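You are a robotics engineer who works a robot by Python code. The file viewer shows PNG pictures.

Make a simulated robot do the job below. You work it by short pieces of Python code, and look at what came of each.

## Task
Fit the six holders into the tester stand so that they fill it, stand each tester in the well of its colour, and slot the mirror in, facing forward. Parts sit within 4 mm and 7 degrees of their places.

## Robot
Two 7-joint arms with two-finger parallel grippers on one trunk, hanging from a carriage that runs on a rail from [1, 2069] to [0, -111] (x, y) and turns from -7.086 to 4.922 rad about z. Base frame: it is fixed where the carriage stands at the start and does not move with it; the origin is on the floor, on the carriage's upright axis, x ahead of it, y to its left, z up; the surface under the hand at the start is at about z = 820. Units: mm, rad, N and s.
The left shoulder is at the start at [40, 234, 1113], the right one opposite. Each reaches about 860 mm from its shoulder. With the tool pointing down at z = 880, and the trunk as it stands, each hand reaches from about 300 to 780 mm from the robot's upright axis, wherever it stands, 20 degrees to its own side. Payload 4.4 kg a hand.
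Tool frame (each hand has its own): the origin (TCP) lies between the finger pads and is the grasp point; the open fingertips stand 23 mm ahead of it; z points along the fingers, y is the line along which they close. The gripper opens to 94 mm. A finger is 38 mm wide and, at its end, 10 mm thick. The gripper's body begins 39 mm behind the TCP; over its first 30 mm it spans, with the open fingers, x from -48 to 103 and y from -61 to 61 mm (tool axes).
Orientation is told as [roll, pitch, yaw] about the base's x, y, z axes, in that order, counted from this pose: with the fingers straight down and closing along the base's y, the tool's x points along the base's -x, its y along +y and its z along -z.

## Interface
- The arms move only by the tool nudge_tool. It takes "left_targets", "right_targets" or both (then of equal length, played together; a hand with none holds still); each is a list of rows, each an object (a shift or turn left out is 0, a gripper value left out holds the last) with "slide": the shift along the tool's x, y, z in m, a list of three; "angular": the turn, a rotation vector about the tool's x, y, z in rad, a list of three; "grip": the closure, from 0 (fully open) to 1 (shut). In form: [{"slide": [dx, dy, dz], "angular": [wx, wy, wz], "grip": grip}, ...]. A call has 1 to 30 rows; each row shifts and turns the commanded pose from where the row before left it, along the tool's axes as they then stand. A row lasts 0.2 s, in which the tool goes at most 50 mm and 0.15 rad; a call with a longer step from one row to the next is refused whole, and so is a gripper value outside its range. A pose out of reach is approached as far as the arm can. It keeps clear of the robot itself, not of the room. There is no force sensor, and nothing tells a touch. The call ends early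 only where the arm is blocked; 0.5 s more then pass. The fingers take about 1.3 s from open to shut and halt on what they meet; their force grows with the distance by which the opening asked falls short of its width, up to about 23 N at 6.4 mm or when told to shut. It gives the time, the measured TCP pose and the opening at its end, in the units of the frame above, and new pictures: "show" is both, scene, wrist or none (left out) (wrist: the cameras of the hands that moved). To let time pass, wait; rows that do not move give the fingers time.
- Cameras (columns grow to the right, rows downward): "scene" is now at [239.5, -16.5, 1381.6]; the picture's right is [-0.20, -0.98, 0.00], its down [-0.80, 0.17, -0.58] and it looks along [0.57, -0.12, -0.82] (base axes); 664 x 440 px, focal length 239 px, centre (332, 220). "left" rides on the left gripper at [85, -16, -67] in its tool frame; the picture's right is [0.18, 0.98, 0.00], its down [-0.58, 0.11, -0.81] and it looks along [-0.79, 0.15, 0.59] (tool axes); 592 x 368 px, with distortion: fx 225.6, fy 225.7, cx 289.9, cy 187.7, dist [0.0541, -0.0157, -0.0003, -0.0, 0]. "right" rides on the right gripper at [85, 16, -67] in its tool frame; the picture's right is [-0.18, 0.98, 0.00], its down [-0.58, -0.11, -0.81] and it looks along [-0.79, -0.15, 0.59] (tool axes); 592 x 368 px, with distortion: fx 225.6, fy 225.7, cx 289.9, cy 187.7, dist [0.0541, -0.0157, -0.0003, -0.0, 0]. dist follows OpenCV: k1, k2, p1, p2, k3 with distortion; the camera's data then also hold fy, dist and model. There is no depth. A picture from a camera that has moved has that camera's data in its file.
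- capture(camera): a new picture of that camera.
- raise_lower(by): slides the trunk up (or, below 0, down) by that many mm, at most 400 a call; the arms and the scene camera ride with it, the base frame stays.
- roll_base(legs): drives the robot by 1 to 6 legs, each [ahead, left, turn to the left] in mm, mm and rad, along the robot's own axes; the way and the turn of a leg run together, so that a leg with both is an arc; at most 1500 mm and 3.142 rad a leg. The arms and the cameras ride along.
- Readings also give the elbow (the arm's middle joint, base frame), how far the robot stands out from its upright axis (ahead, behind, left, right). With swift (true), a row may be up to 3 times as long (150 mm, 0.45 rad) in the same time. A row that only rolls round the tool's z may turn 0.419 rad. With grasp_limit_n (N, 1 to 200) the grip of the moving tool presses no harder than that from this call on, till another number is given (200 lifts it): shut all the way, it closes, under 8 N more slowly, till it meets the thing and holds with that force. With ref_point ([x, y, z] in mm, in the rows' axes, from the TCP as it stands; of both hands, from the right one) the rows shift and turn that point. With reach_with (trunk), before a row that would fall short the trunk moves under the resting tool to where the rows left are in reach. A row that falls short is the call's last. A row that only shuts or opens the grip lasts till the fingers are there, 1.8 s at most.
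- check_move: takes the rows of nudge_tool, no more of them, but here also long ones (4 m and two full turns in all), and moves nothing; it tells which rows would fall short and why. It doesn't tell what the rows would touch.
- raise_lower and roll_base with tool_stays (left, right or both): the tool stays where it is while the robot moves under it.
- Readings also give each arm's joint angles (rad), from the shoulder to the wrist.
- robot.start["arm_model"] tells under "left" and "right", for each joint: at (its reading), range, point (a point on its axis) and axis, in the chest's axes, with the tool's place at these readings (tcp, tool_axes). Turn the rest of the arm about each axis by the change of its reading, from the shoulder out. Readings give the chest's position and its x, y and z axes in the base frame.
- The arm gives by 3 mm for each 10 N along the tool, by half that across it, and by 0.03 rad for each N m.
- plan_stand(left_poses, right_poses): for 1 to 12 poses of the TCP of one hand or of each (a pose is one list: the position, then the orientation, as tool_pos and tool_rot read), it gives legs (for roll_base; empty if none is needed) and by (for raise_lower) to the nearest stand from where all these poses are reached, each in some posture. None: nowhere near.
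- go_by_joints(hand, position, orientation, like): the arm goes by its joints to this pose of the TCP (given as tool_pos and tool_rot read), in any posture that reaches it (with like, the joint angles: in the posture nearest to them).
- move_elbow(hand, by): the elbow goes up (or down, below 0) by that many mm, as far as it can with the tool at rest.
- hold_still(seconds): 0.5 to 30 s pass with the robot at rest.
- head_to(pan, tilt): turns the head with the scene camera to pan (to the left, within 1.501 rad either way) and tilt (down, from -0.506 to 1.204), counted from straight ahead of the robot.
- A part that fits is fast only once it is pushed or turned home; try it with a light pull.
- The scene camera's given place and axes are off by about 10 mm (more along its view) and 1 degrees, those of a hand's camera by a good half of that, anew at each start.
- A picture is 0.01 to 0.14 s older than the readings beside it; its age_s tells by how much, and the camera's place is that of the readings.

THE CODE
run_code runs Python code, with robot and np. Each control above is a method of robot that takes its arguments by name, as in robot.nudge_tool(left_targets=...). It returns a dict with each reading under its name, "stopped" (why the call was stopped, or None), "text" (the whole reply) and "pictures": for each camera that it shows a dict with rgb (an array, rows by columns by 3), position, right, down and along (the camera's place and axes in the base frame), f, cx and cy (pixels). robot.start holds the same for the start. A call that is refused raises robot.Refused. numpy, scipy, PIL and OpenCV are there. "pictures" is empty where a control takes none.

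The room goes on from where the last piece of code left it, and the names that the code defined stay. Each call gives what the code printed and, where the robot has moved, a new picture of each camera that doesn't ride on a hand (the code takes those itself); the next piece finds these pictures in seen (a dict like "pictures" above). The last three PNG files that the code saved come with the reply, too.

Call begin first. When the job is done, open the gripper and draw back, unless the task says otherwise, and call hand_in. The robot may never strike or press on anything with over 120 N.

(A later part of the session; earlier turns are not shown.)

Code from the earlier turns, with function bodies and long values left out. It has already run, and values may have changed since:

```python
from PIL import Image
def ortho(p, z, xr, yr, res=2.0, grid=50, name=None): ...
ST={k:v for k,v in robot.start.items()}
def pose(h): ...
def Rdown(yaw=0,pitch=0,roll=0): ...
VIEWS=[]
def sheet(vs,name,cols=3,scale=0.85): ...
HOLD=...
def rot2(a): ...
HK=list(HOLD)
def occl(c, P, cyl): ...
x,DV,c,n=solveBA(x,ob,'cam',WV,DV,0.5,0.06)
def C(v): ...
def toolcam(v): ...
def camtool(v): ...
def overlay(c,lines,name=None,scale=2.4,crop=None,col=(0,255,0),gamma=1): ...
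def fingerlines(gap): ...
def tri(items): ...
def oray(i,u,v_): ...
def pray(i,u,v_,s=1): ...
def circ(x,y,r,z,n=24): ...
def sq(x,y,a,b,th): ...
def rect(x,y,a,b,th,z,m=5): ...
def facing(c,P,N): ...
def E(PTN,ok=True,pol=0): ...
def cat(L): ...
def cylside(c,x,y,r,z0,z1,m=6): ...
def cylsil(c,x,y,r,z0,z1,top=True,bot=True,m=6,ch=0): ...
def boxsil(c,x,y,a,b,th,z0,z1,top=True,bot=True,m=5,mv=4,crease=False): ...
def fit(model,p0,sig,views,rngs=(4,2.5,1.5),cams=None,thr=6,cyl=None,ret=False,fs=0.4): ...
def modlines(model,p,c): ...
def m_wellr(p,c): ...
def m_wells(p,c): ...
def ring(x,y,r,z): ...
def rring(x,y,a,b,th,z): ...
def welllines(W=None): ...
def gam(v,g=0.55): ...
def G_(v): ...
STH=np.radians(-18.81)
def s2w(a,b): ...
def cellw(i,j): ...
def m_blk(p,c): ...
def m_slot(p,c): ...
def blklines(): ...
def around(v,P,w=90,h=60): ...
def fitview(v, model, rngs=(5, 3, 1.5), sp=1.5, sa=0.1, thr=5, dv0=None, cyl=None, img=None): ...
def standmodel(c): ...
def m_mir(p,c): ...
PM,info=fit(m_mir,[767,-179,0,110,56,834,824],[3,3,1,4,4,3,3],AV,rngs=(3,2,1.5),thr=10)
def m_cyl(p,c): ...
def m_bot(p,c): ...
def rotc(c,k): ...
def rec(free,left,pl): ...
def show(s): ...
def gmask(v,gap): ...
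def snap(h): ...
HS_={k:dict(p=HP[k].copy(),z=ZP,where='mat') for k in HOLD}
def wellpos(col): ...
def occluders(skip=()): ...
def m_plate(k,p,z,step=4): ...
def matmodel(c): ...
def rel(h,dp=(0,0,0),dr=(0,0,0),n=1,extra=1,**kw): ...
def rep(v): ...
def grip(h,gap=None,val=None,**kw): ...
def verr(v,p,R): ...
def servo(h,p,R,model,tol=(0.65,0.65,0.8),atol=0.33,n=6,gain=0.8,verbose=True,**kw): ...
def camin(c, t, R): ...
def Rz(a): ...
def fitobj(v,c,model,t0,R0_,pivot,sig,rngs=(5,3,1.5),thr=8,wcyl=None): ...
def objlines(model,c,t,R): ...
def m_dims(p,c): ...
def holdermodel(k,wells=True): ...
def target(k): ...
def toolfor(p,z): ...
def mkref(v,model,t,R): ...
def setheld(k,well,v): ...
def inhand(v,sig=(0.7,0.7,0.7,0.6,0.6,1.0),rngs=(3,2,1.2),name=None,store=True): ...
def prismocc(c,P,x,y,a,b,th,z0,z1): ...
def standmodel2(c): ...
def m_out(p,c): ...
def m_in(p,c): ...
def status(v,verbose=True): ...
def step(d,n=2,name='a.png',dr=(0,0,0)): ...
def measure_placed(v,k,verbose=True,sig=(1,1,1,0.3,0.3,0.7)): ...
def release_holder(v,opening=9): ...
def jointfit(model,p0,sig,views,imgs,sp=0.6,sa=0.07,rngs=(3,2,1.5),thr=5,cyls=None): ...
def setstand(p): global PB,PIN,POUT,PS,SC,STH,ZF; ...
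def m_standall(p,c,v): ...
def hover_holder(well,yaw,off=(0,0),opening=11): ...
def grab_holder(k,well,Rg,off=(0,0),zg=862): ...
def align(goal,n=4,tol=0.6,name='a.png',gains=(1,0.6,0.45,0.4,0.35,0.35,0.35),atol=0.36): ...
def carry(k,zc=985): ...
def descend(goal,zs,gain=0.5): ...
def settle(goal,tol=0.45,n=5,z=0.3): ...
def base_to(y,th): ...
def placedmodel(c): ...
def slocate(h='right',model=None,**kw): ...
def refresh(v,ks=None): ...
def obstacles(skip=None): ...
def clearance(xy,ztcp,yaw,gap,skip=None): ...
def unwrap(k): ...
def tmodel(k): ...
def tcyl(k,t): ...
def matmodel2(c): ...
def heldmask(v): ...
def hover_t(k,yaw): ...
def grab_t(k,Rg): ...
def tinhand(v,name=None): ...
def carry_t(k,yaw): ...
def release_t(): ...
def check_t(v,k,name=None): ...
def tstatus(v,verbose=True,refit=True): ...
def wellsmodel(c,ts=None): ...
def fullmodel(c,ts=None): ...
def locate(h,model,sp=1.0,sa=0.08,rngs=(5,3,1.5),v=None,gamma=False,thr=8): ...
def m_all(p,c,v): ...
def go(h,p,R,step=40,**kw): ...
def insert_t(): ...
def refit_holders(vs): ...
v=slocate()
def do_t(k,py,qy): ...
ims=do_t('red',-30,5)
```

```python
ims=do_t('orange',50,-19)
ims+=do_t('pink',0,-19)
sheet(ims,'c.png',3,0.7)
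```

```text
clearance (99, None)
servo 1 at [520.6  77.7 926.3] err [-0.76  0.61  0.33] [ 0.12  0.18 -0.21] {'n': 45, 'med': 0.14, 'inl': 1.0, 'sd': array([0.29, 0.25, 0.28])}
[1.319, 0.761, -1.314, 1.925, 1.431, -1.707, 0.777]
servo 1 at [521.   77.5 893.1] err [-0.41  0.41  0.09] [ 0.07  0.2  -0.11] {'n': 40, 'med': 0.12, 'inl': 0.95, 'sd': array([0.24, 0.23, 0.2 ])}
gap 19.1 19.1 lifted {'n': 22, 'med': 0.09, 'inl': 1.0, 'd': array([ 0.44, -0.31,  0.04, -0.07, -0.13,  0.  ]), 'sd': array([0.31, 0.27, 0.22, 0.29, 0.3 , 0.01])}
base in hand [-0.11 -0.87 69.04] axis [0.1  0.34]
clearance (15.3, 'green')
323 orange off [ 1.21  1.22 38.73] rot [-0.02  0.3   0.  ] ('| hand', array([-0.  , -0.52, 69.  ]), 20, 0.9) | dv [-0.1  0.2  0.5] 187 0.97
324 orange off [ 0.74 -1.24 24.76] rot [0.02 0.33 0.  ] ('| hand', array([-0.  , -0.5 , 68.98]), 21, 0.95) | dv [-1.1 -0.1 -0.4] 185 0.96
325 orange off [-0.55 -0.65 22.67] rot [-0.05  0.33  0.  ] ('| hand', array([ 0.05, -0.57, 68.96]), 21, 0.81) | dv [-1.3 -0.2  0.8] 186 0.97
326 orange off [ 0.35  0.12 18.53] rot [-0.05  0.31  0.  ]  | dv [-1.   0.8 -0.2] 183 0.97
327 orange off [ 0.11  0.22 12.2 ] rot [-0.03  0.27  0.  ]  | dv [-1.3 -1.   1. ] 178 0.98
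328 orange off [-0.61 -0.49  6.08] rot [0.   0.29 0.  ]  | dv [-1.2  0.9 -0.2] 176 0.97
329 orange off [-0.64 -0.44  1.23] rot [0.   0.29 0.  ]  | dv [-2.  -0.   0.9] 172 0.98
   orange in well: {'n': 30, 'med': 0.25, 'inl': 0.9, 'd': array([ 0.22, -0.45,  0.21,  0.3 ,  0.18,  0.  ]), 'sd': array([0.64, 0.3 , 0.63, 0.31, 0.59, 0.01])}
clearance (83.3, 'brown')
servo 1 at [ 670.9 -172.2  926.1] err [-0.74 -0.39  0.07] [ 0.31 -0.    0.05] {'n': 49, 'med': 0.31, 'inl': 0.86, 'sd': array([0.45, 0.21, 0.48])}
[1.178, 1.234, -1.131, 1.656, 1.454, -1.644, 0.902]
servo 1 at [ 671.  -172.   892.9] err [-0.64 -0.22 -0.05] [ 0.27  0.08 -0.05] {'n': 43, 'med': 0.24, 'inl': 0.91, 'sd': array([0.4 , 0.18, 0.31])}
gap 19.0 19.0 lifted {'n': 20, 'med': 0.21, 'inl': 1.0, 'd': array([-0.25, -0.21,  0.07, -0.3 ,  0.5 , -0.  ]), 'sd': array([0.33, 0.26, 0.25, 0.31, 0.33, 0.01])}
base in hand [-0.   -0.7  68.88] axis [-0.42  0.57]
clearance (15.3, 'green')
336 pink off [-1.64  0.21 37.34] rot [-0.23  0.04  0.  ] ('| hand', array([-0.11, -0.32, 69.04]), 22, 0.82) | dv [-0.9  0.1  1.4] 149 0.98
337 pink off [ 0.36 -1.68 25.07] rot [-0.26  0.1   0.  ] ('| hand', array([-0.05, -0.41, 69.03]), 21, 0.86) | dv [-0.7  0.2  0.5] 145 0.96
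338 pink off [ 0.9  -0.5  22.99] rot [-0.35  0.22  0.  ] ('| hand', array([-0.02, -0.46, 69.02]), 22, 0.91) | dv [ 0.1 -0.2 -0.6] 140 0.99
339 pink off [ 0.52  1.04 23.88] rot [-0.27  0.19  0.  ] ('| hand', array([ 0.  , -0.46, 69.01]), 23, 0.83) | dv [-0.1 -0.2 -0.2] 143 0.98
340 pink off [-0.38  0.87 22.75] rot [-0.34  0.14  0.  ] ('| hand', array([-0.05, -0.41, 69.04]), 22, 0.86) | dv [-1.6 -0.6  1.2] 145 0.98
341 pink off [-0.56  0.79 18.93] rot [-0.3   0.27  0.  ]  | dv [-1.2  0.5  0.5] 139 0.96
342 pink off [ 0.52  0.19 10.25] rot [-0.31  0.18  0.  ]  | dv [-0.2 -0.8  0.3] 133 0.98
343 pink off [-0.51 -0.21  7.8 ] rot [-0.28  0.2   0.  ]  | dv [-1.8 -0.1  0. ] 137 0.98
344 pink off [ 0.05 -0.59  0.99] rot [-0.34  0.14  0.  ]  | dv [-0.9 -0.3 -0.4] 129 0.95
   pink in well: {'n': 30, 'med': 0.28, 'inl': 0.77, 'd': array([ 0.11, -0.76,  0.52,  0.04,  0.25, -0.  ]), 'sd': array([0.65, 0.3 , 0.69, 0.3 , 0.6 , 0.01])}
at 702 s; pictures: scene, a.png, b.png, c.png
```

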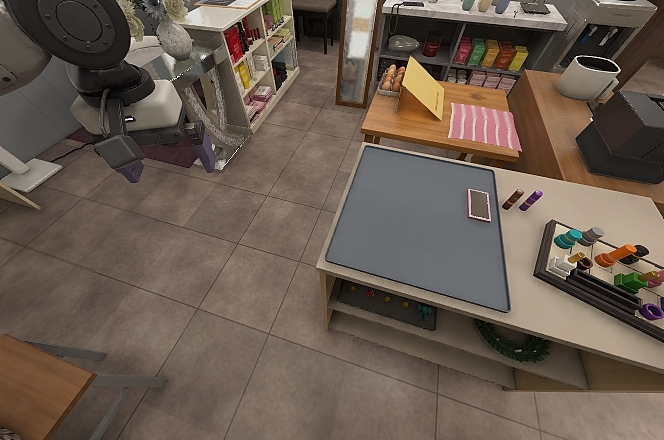

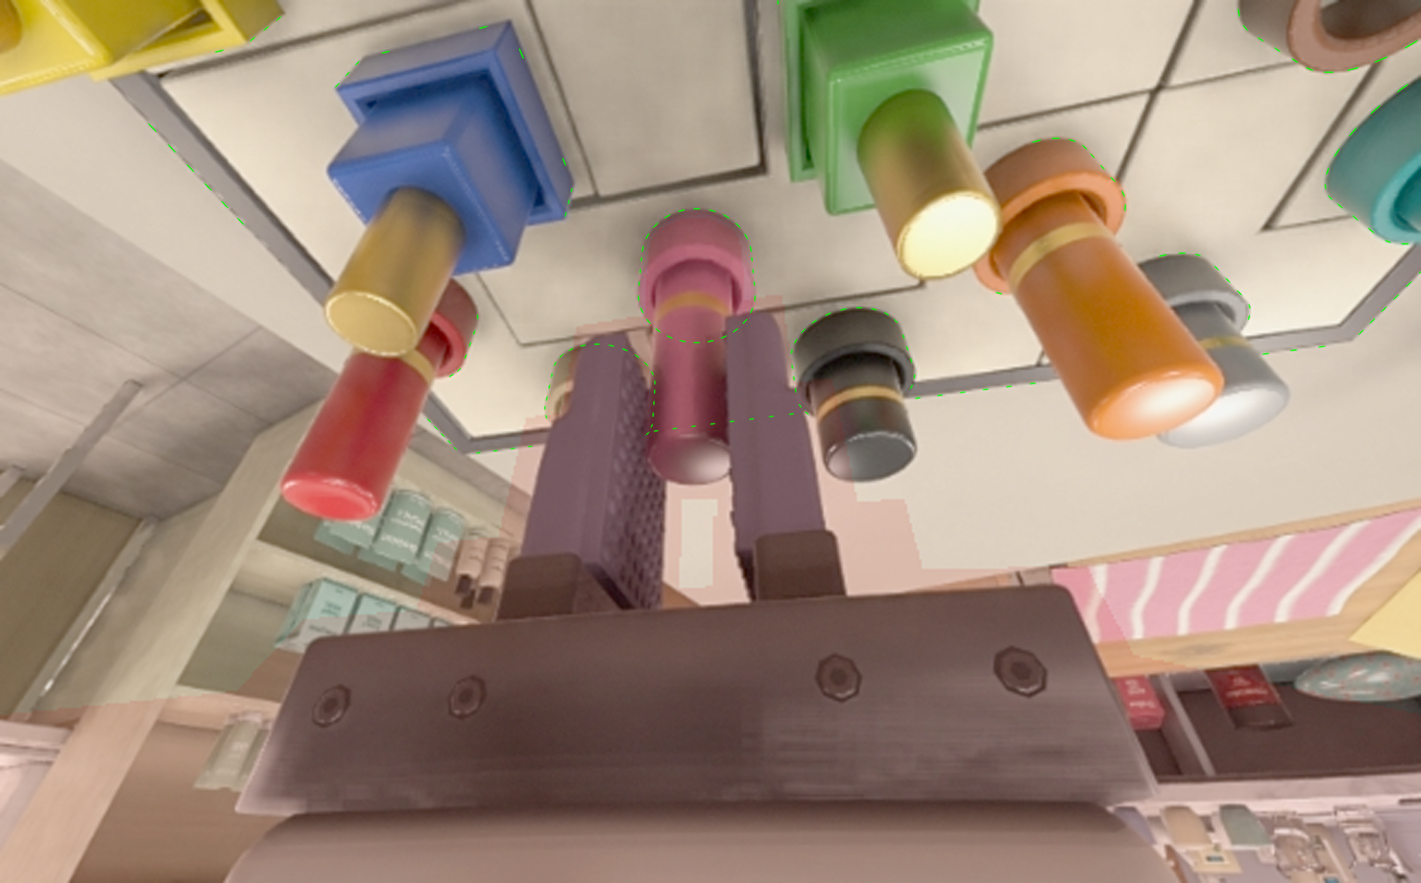

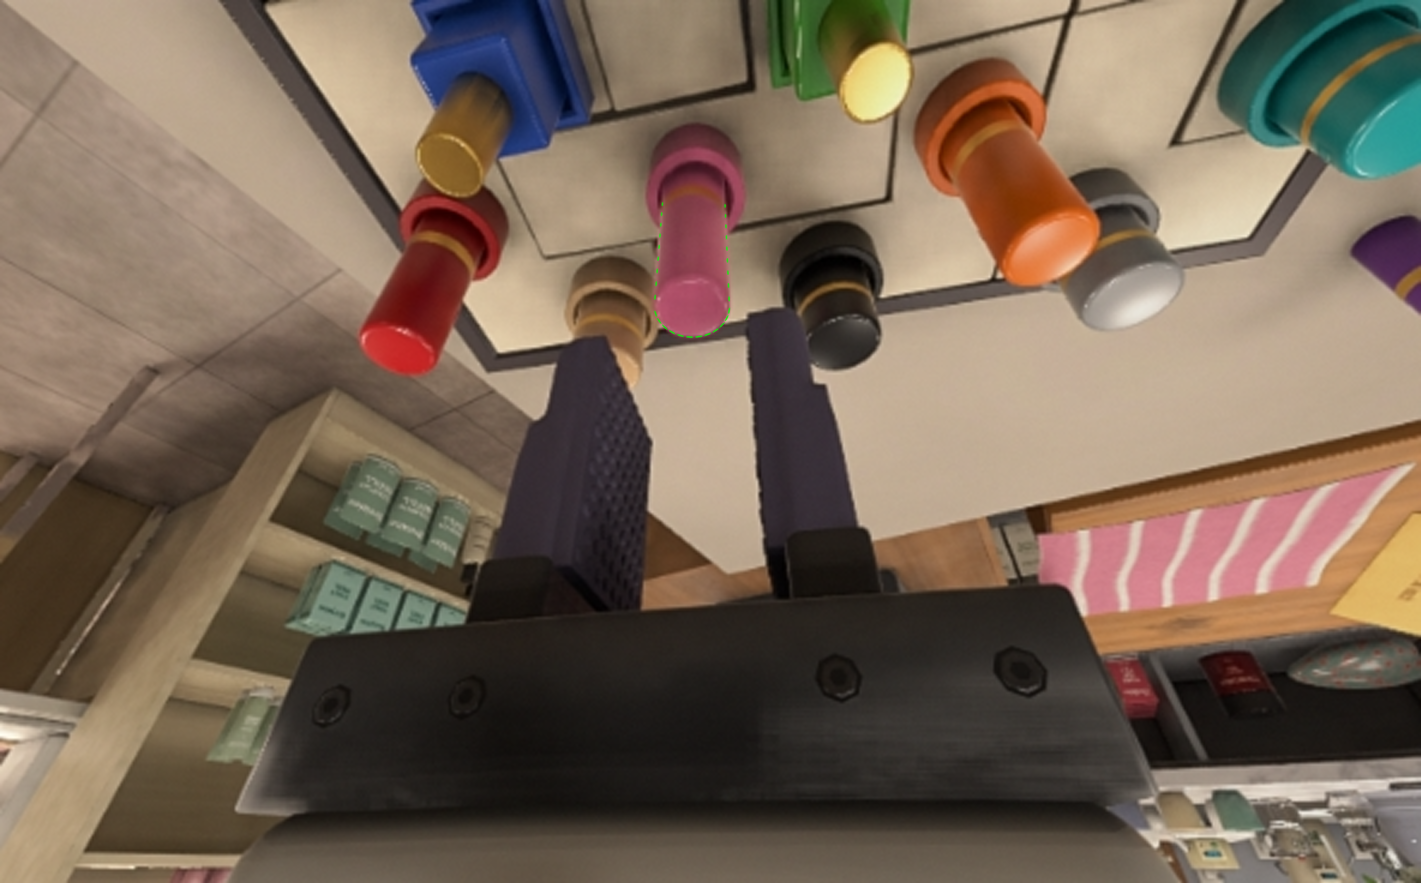

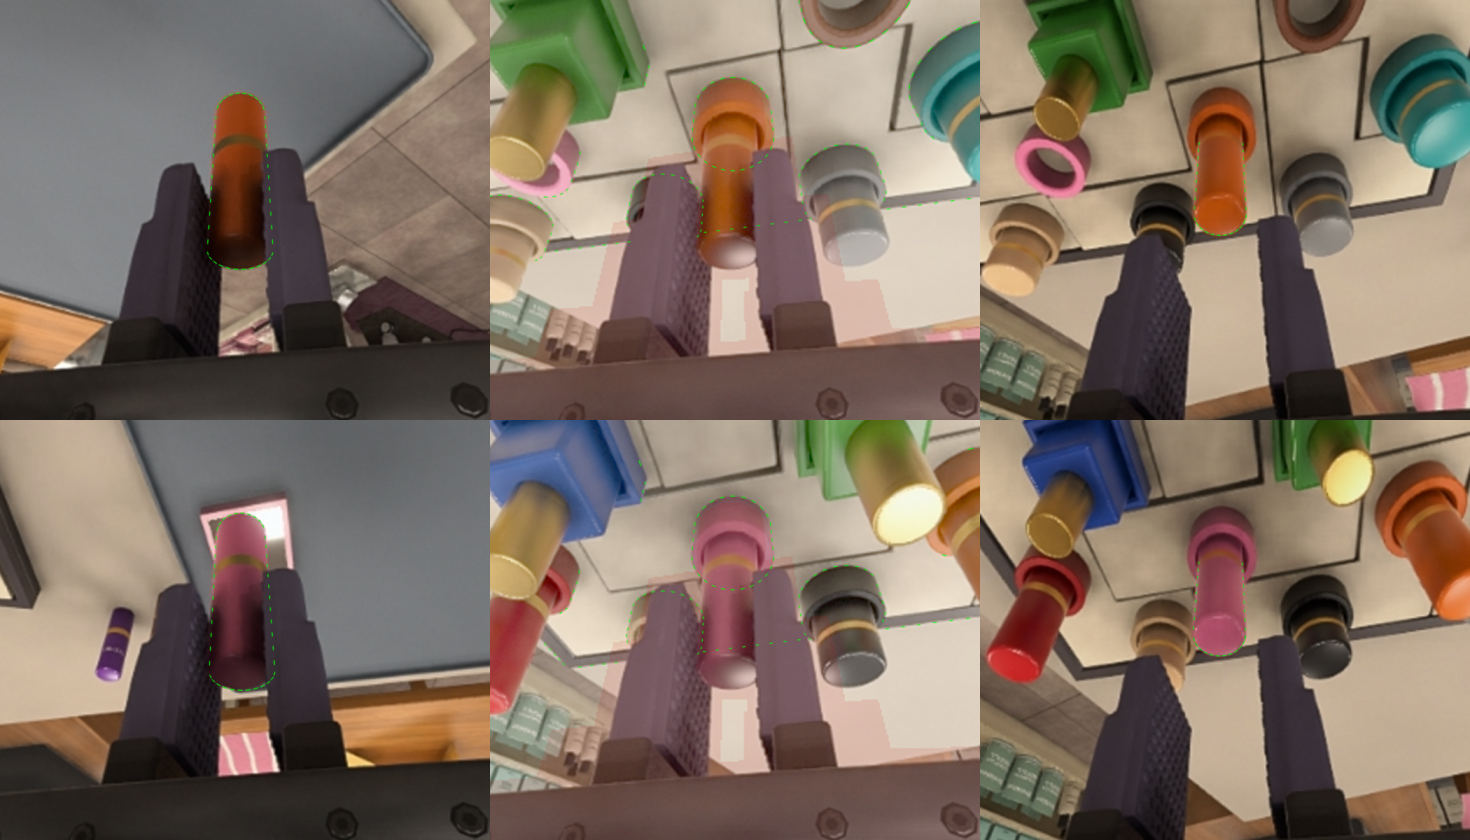

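```python
ims=do_t('brown',-78,62)
ims+=do_t('purple',80,-83)
sheet(ims,'c.png',3,0.7)
```

```text
clearance (23.7, 'purple')
servo 2 at [ 795.1 -262.3  926.2] err [ 0.22 -0.82  0.24] [-0.07  0.17  0.06] {'n': 75, 'med': 0.16, 'inl': 0.92, 'sd': array([0.2 , 0.27, 0.25])}
[1.281, 1.059, -1.107, 0.965, 1.335, -1.665, 1.737]
servo 0 at [ 794.3 -262.1  889.5] err [-0.58 -0.61  0.5 ] [-0.05  0.16  0.11] {'n': 72, 'med': 0.17, 'inl': 0.9, 'sd': array([0.17, 0.15, 0.19])}
gap 19.2 18.9 lifted {'n': 23, 'med': 0.11, 'inl': 0.91, 'd': array([-0.74,  0.02,  0.06,  0.2 ,  0.35, -0.  ]), 'sd': array([0.24, 0.32, 0.22, 0.29, 0.3 , 0.01])}
base in hand [ 0.93 -1.21 69.44] axis [-0.28  0.14]
clearance (14.3, 'white')
351 brown off [-1.58  0.31 38.74] rot [-0.19 -0.1   0.  ] ('| hand', array([ 1.21, -1.16, 69.37]), 22, 0.91) | dv [-0.7 -0.6 -0.4] 114 0.86
352 brown off [ 0.43 -1.13 23.39] rot [-0.14 -0.28  0.  ] ('| hand', array([ 1.04, -1.07, 69.52]), 16, 0.75) | dv [0.8 0.8 0.6] 116 0.82
353 brown off [ 0.37 -1.14 23.96] rot [-0.09 -0.2   0.  ] ('| hand', array([ 1.11, -1.14, 69.48]), 16, 0.88) | dv [0.8 0.8 0.9] 117 0.85
354 brown off [ 0.44 -1.11 22.89] rot [-0.12 -0.24  0.  ] ('| hand', array([ 1.03, -1.14, 69.51]), 16, 0.81) | dv [-0.6  0.3 -1.3] 115 0.81
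355 brown off [-1.09 -0.62 23.99] rot [ 0.01 -0.18  0.  ] ('| hand', array([ 1.03, -1.15, 69.47]), 19, 0.89) | dv [ 0.5 -0.3  0.4] 109 0.86
356 brown off [ 0.89  0.17 17.19] rot [-0.   -0.18  0.  ]  | dv [-0.6 -0.3  0.4] 115 0.8
357 brown off [ 0.73  0.22 12.6 ] rot [ 0.02 -0.24  0.  ]  | dv [ 0.1  0.3 -0.4] 114 0.83
358 brown off [0.47 0.67 6.96] rot [-0.05 -0.2   0.  ]  | dv [0.  0.7 0.8] 113 0.87
359 brown off [0.18 0.66 0.75] rot [-0.06 -0.13  0.  ]  | dv [ 0.8  1.6 -0.1] 112 0.87
   brown in well: {'n': 28, 'med': 0.3, 'inl': 0.71, 'd': array([ 0.25, -0.65,  1.4 , -0.08,  0.01,  0.  ]), 'sd': array([0.61, 0.34, 0.64, 0.34, 0.57, 0.01])}
clearance (41.8, 'grey')
servo 0 at [ 804.7 -309.4  925.9] err [-0.17 -0.8  -0.11] [-0.28  0.02 -0.14] {'n': 66, 'med': 0.13, 'inl': 0.97, 'sd': array([0.21, 0.2 , 0.26])}
[1.241, 1.044, -0.979, 0.815, 1.237, -1.677, -1.175]
servo 0 at [ 804.1 -309.1  889.7] err [-0.76 -0.5   0.75] [-0.25  0.1  -0.21] {'n': 59, 'med': 0.16, 'inl': 1.0, 'sd': array([0.18, 0.17, 0.2 ])}
gap 18.8 18.8 lifted {'n': 22, 'med': 0.31, 'inl': 0.77, 'd': array([ 0.4 , -0.12,  0.14, -0.49, -0.18,  0.  ]), 'sd': array([0.31, 0.31, 0.22, 0.29, 0.35, 0.01])}
base in hand [-0.45 -0.88 69.6 ] axis [-0.19  0.33]
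clearance (18.6, 'green')
364 purple off [ 1.34 -0.59 38.56] rot [-0.22  0.15  0.  ] ('| hand', array([-0.4 , -0.92, 69.7 ]), 20, 0.9) | dv [-0.   1.3 -0.7] 135 0.93
365 purple off [-1.82 -0.07 24.56] rot [-0.41  0.04  0.  ] ('| hand', array([-0.51, -0.9 , 69.71]), 21, 0.95) | dv [ 0.   0.9 -0.8] 133 0.95
366 purple off [-0.42  0.46 23.06] rot [-0.4   0.21  0.  ] ('| hand', array([-0.51, -1.  , 69.7 ]), 21, 0.9) | dv [-0.8  0.9  0. ] 134 0.96
367 purple off [-0.53  0.32 17.61] rot [-0.35  0.21  0.  ]  | dv [-0.3  0.9 -0.5] 132 0.94
368 purple off [ 0.31  0.64 12.76] rot [-0.36  0.16  0.  ]  | dv [-0.2  0.8 -1.2] 132 0.95
369 purple off [1.49 0.38 5.57] rot [-0.36  0.13  0.  ]  | dv [-0.3  0.7 -1.6] 123 0.9
370 purple off [ 0.45 -0.03  1.95] rot [-0.32  0.14  0.  ]  | dv [ 0.   0.4 -0.2] 120 0.91
   purple in well: {'n': 28, 'med': 0.26, 'inl': 0.75, 'd': array([ 0.17, -0.04, -0.22,  0.09,  0.07,  0.  ]), 'sd': array([0.28, 0.65, 0.68, 0.6 , 0.3 , 0.01])}
at 757 s; pictures: scene, a.png, b.png, c.png
```

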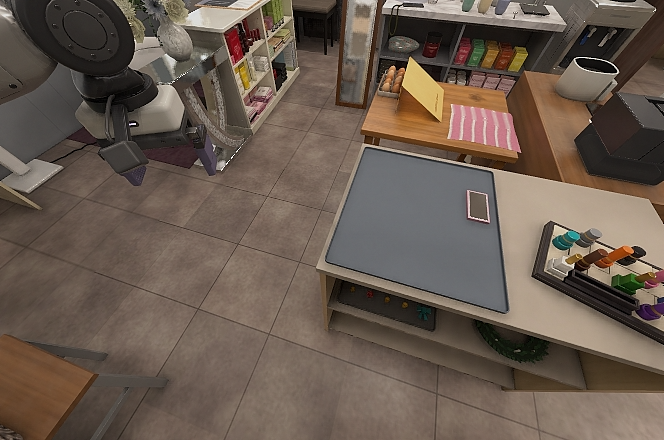

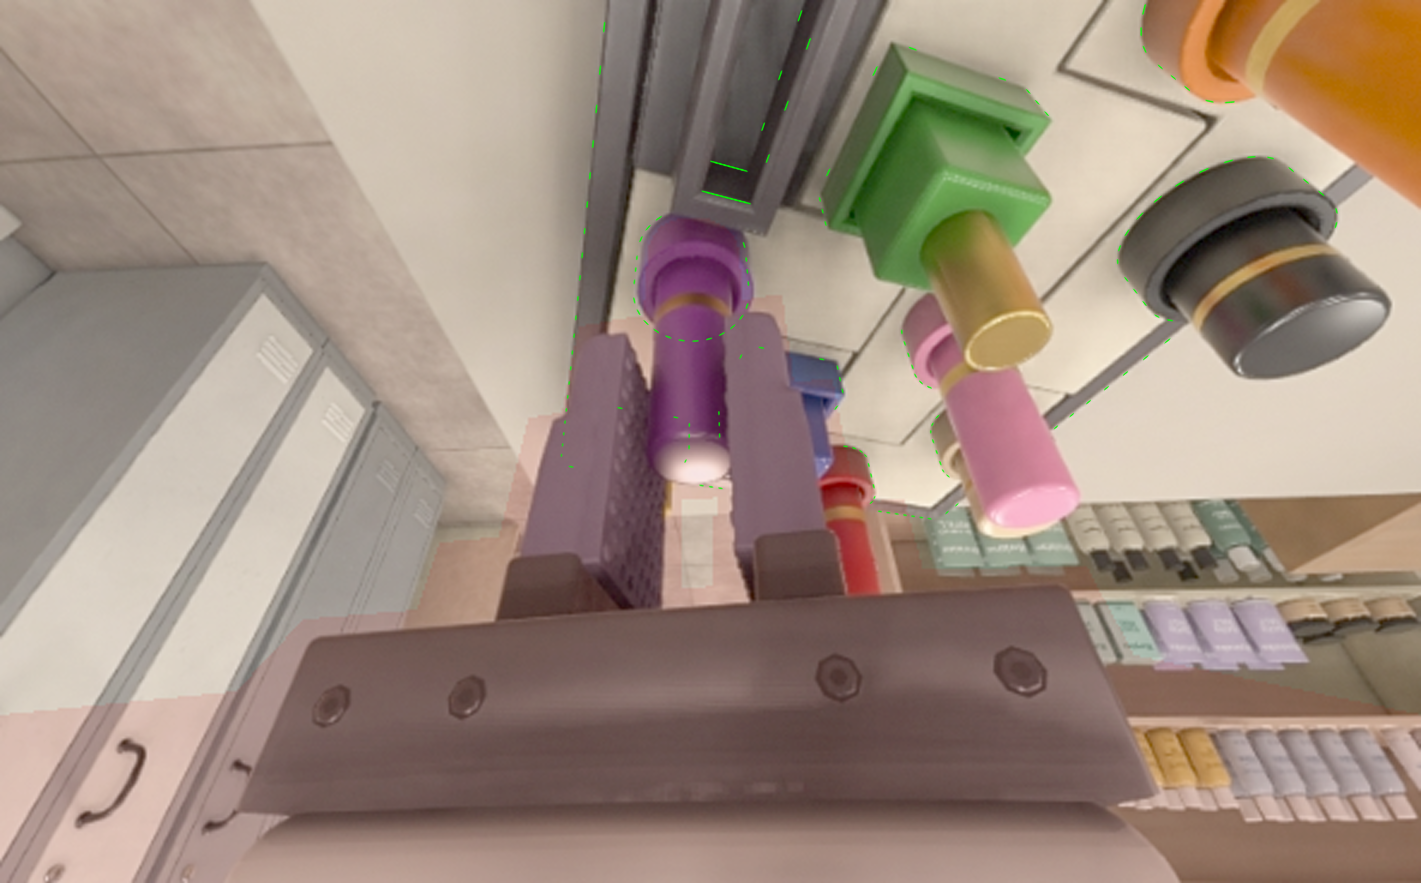

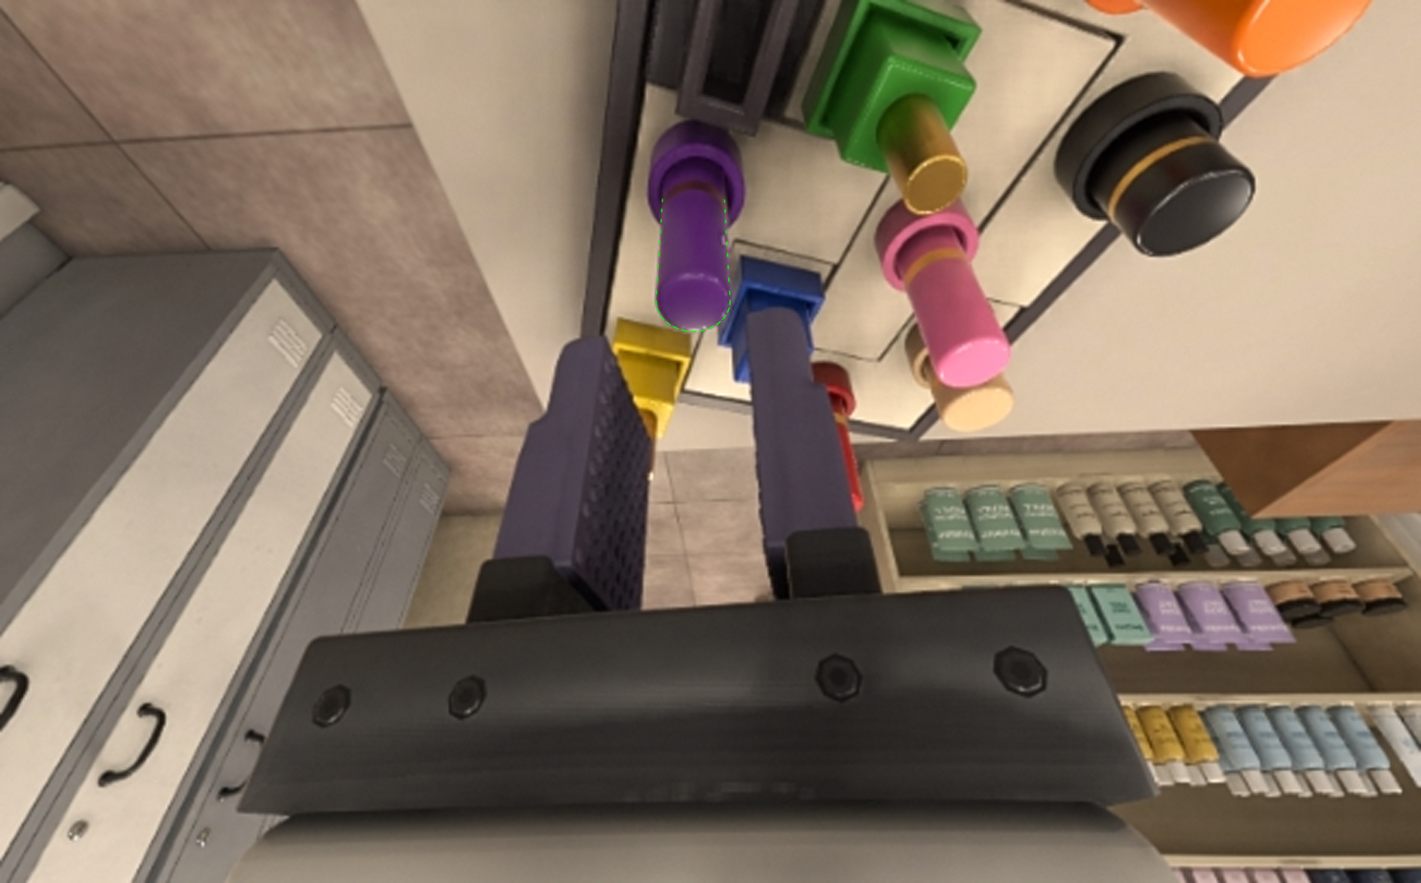

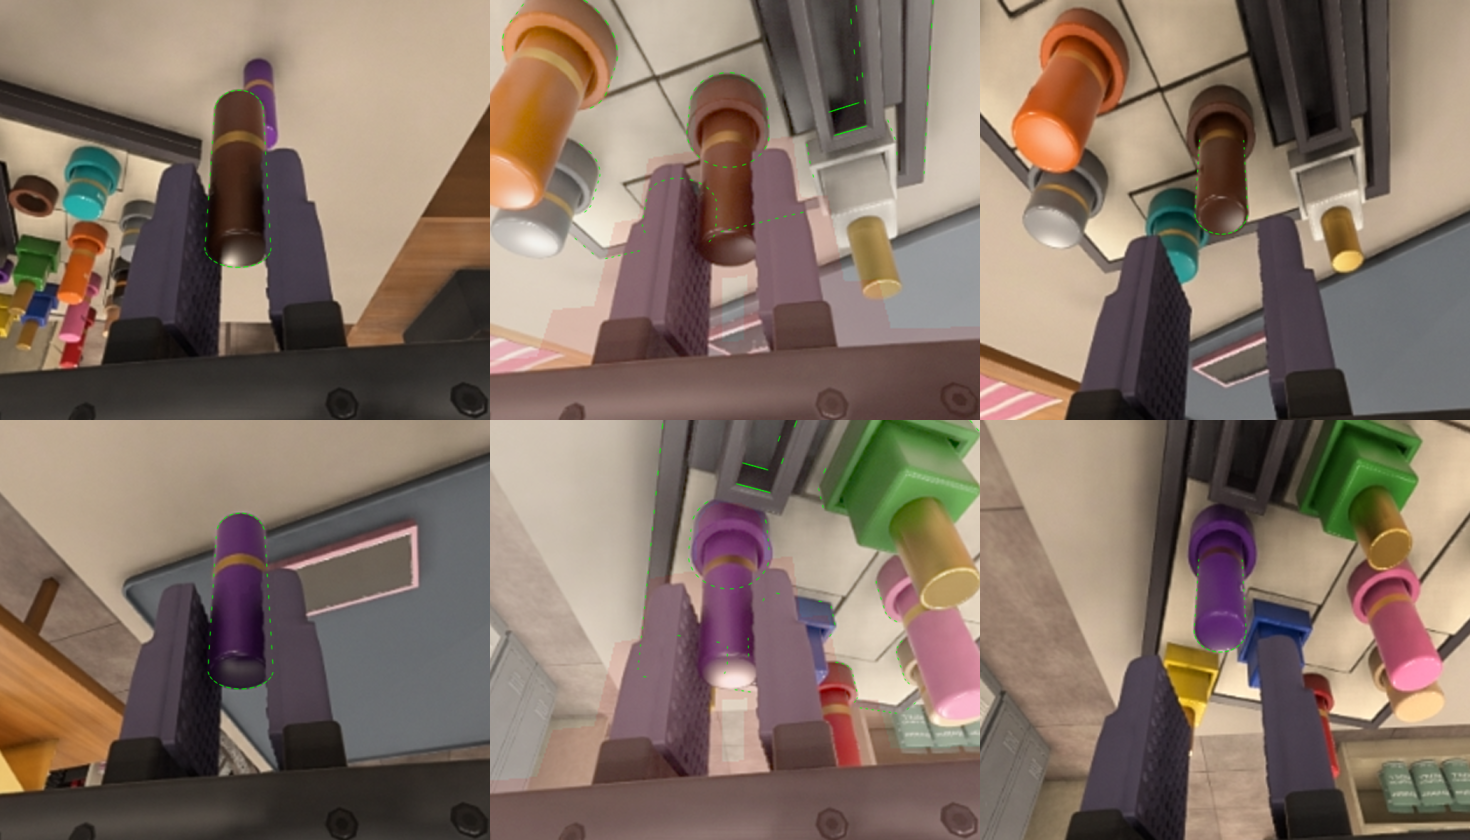

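```python
p,R=pose('right'); go('right',[p[0],p[1],975],R,verbose=False)
grip('right',val=0.0)
n0=len(VIEWS)
go('right',[770,-185,975],Rdown(0,0),verbose=False)
go('right',[775,-185,900],Rdown(5,12),verbose=False); snap('right')
go('right',[760,-150,900],Rdown(80,10),verbose=False); snap('right')
go('right',[760,-200,900],Rdown(-80,10),verbose=False); snap('right')
def m_mirv(p,c,v): return m_mir(p,c)
vs=VIEWS[n0:]+[VIEWS[i] for i in(25,34,20,16,26,15)]
PM2,dvs,info=jointfit(m_mirv,PM,[1,1,.5,1,1,1,1],vs[:3],vs[:3],thr=8); print(PM,PM2,info,dvs); DV.update(dvs)
ims=[overlay(C(v),[rring(PM2[0],PM2[1],PM2[3],PM2[4],np.radians(PM2[2]),z) for z in PM2[5:7]],None,2.2,(130,0,470,240)) for v in vs[:3]]
ims.append(ortho(C(vs[0]),826,(690,850),(-260,-120),3.2))
sheet(ims,'a.png',2,1); ortho(C(vs[0]),826,(690,850),(-260,-120),6,grid=10,name='b.png');
```

```text
[ 770.643 -180.873    0.057  110.005   57.988  832.895  823.593] [ 770.896 -180.695    0.027  109.724   57.682  832.895  823.593] {'n': 93, 'med': np.float64(0.069), 'inl': np.float64(1.0), 'sd': array([0.38, 0.35, 0.1 , 0.48, 0.26, 0.65, 1.  ])} {372: array([ 0.259, -0.757,  0.635, -0.028, -0.026, -0.006]), 373: array([-0.31 ,  0.127, -0.085,  0.007,  0.016, -0.001]), 374: array([-0.039,  0.566, -0.551,  0.033,  0.002,  0.001])}
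at 774 s; pictures: scene, a.png, b.png
```

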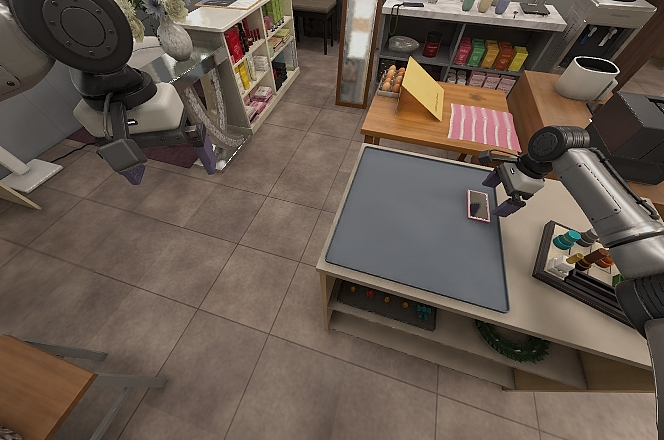

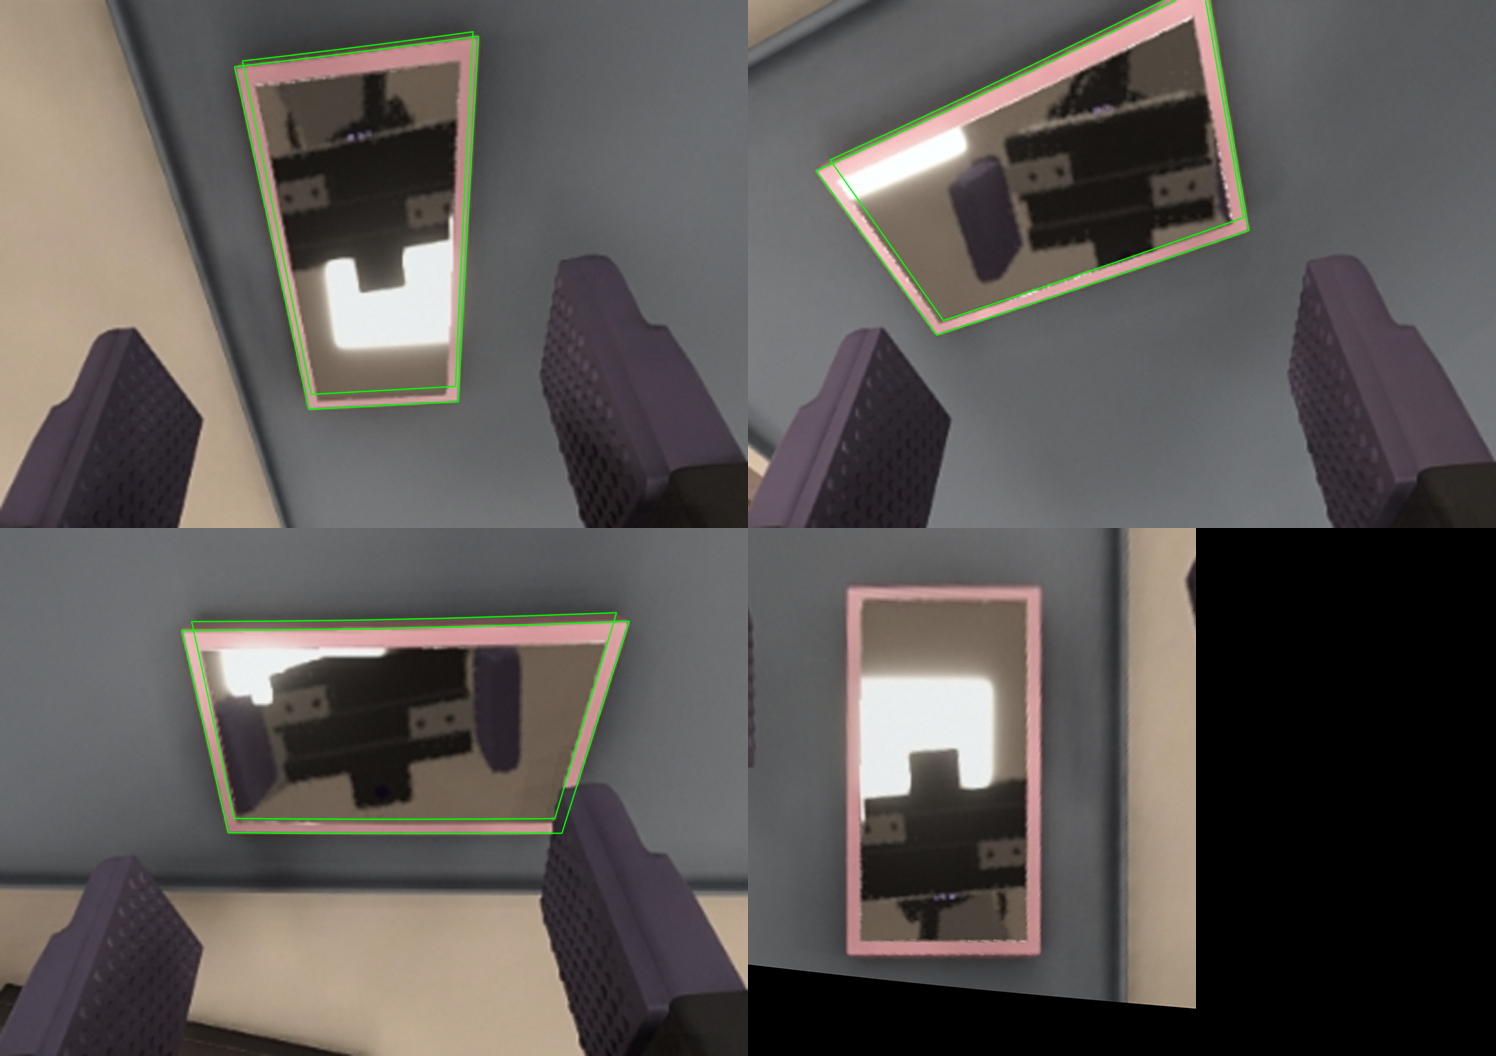

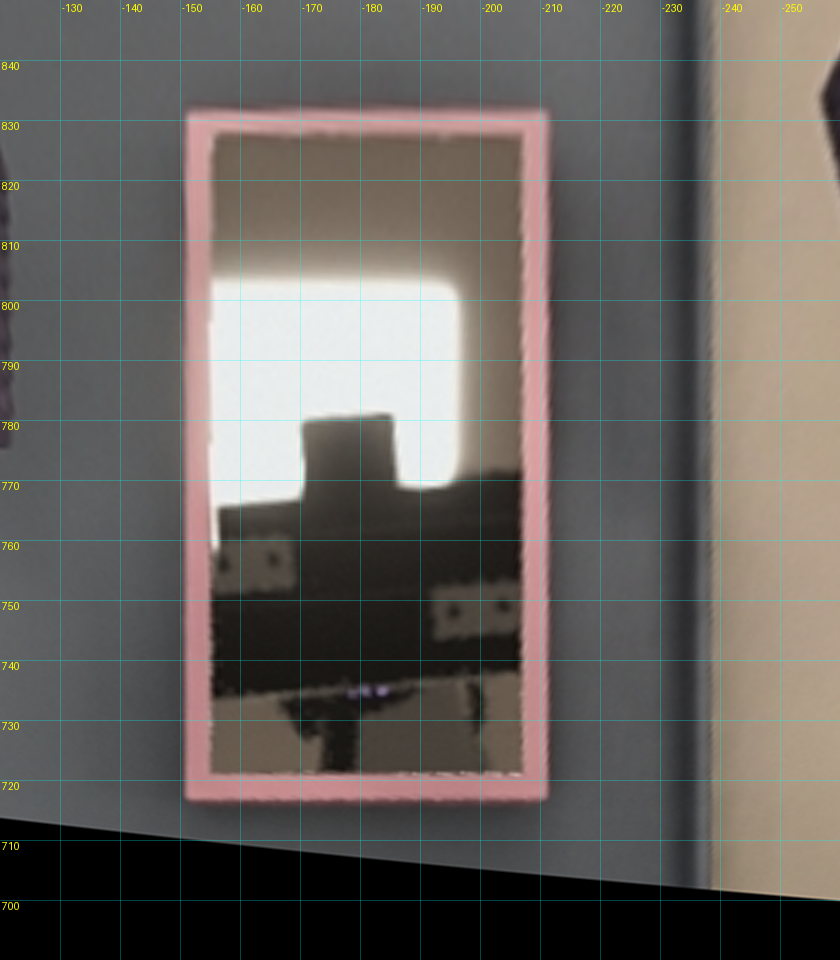

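```python
p,R=pose('right'); go('right',[p[0],p[1],990],Rdown(-40),verbose=False)
go('right',[600,-20,1070],Rdown(30,5)); print(ST['right_elbow'],ST['right_joint angles'])
base_to(-85,-30); print(ST['right_elbow'],ST['stands out'])
PM[:2]=[770.7,-180.8]
GX=PM[0]-45
go('left',[GX,PM[1],960],Rdown(0))
grip('left',69)
go('left',[GX,PM[1],885],Rdown(0),step=20)
def mirmodel(c): return m_mir(PM,c)
v=servo('left',[GX,PM[1],885],Rdown(0),mirmodel,tol=(1,0.8,1.5),n=3,sp=1.5,sa=0.08); rep(v)
overlay(C(v),modlines(lambda p,c:mirmodel(c),None,C(v)),'a.png',2.4); print(ST['left_joint angles'],ST['left_elbow'])
```

```text
right at [ 596.7  -16.2 1071.5] err [-3.3  3.8  1.5] [-0.3  -0.06  0.22] gap 93.9
[503.0, -307.7, 1156.4] [1.717, 0.939, -1.443, 1.724, 1.759, -1.864, 0.812]
base [-1.9, -85.7, -0.534] [] R [281.7, -612.7, 1072.4] L [555.2, -244.5, 1138.2] [503.0, 74.1, 1248.7]
[-18.1, -676.3, 1154.5] [614.0, 94.0, 466.0, 593.0]
left at [ 724.6 -176.5  958.2] err [-1.1  4.3 -1.8] [ 0.    0.29 -0.06] gap 94.1
left at [ 724.7 -181.1  886.4] err [-1.  -0.3  1.4] [-0.06  0.06  0.29] gap 69.1
servo 3 at [ 725.6 -180.7  884.5] err [-0.07  0.13 -0.53] [ 0.02 -0.08 -0.31] {'n': 32, 'med': 0.11, 'inl': 1.0, 'sd': array([0.19, 0.24, 0.32])}
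378 vis [ 725.63 -180.67  884.47] [ 0.02 -0.08 -0.31] read-vis [0.2 0.5 0. ] dv [-0.06 -0.44  0.29  0.01  0.05 -0.01] {'n': 32, 'med': 0.11, 'inl': 1.0, 'sd': array([0.19, 0.24, 0.32])}
[1.581, 0.546, -1.829, 1.033, 1.71, -1.358, 1.0] [529.3, 72.5, 1111.2]
at 792 s; pictures: scene, a.png
```

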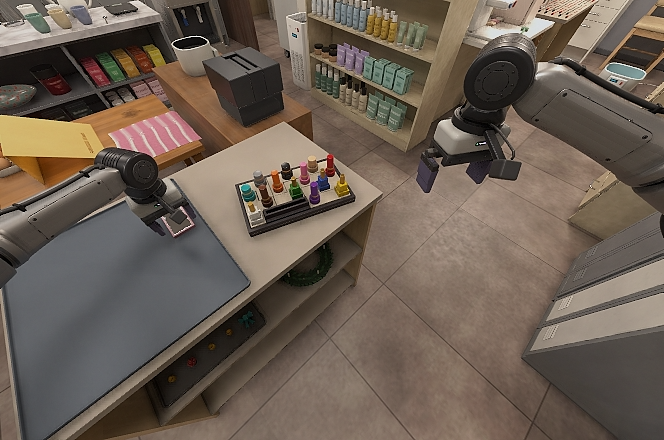

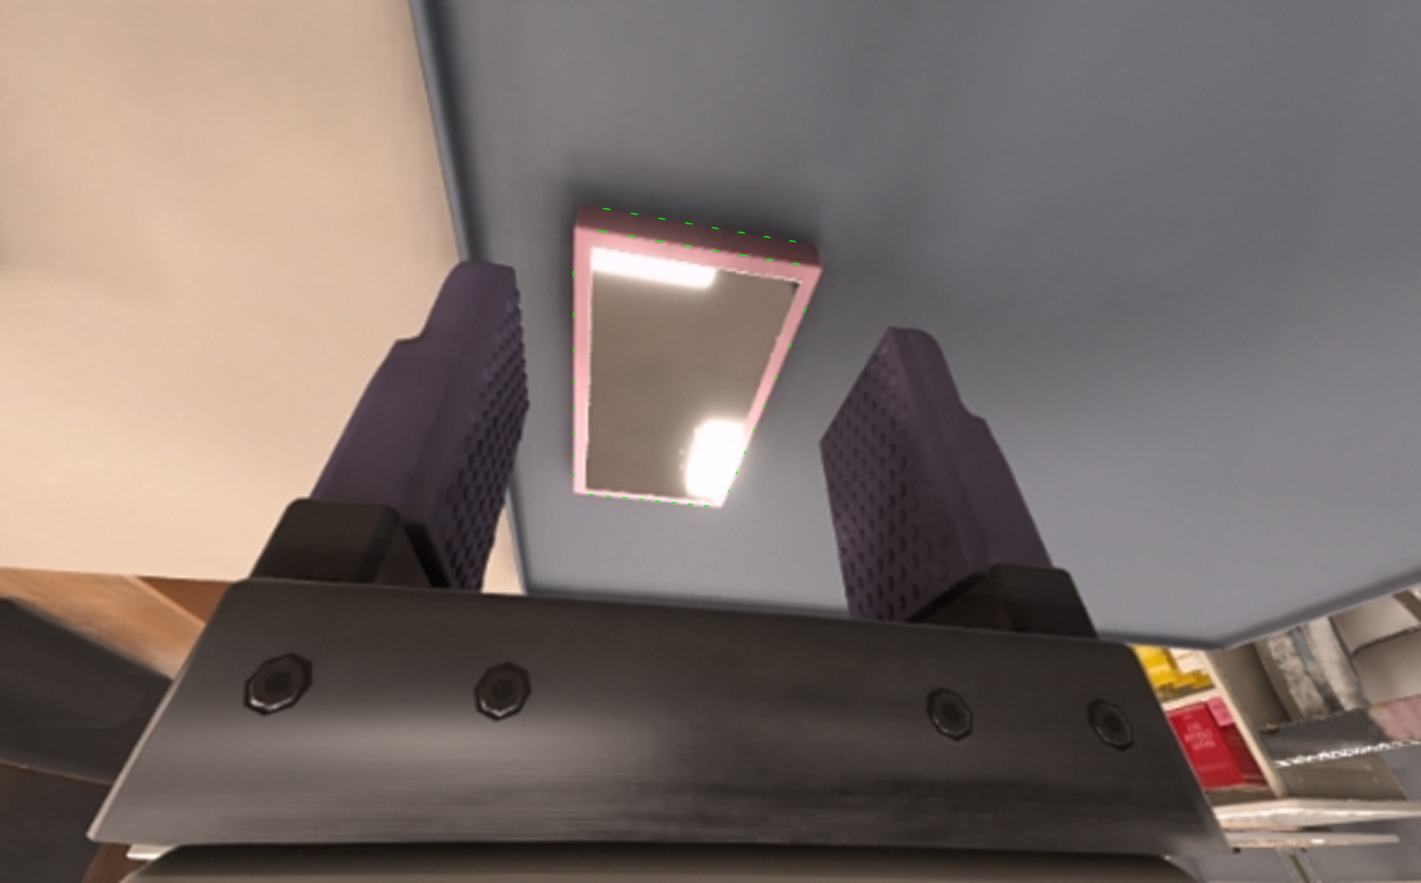

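```python
def m_mir(p,c):
    x,y,th,a,b,zt,z0=p; th=np.radians(th); t=rect(x,y,a,b,th,zt,20); bb=rect(x,y,a,b,th,z0,20)
    return [E(t,True,1),E(bb,facing(c,bb[0],bb[2])>0.4,0)]
rel('left',[0,0,-28],n=4,extra=2)
v=servo('left',[GX,PM[1],856],Rdown(0),mirmodel,tol=(1,0.8,1.2),atol=0.4,n=3)
rel('left',[0,0,848.6-v['vp'][2]],n=3,extra=2)
v=servo('left',[GX,PM[1],848.5],Rdown(0),mirmodel,tol=(1.2,1,0.6),atol=0.45,n=3,gain=0.6); rep(v)
MT=9.2
def mirobj(c):
    # mirror frame: origin at the centre of the glass face, x long, z out of the glass
    L=[]
    for z,nz in((0,1),(-MT,-1)):
        P,T,N=rect(0,0,110,58,0,z,20); fs=facing(c,P,N); ff=facing(c,P,np.tile([0,0,nz],(len(P),1)))
        vis=((fs>0.08)|(ff>0.08))
        L.append((P,T,N+[0,0,nz],vis&((fs*ff<0)|((fs>0.15)&(ff>0.15))),np.zeros(len(P),int)))
    Q=sq(0,0,110,58,0); Ns=np.array([[0,-1,0],[1,0,0],[0,1,0],[-1,0,0.]])
    for k in range(4):
        P=np.c_[np.tile(Q[k],(3,1)),[-2.5,-4.6,-6.7]]; f1=facing(c,P,np.tile(Ns[k],(3,1))); f2=facing(c,P,np.tile(Ns[k-1],(3,1)))
        L.append((P,np.tile([0,0,1.],(3,1)),np.tile(Ns[k]+Ns[k-1],(3,1)),f1*f2<0,np.zeros(3,int)))
    return L
LM=dict(t=v['vR'].T@(np.r_[PM[:2],PM[5]]-v['vp']),R=v['vR'].T@Rz(np.radians(PM[2])))
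print(LM)
print('gap',grip('left',val=1.0))
rel('left',[0,0,12],n=4,extra=3); v=snap('left')
t,R,info=fitobj(v,toolcam(v),mirobj,LM['t'],LM['R'],np.array([-45,0,-4.]),(1,1,1,1,1.5,1),(4,2.5,1.5)); print(info,ST['left_finger_gap'])
overlay(toolcam(v),objlines(mirobj,toolcam(v),t,R),'a.png',2.4);
```

```text
servo 1 at [ 726.2 -180.9  857.1] err [ 0.54 -0.1   1.06] [ 0.07  0.2  -0.18] {'n': 81, 'med': 0.18, 'inl': 1.0, 'sd': array([0.12, 0.19, 0.21])}
servo 0 at [ 725.9 -180.9  848. ] err [ 0.22 -0.08 -0.51] [ 0.13  0.08 -0.14] {'n': 61, 'med': 0.1, 'inl': 0.95, 'sd': array([0.14, 0.18, 0.21])}
381 vis [ 725.92 -180.88  847.99] [ 0.13  0.08 -0.14] read-vis [ 1.7  0.7 -0.8] dv [ 0.66 -0.52  0.9   0.02  0.01  0.03] {'n': 61, 'med': 0.1, 'inl': 0.95, 'sd': array([0.14, 0.18, 0.21])}
{'t': array([-44.797,   0.149,  15.032]), 'R': array([[-1.   ,  0.003,  0.001],
       [ 0.003,  1.   ,  0.002],
       [-0.001,  0.002, -1.   ]])}
gap 57.4
{'n': 56, 'med': 0.08, 'inl': 0.91, 'd': array([-0.5 , -0.21,  0.35,  0.17,  0.26,  0.1 ]), 'sd': array([0.32, 0.27, 0.35, 0.33, 0.31, 0.21])} 57.4
at 798 s; pictures: scene, a.png
```

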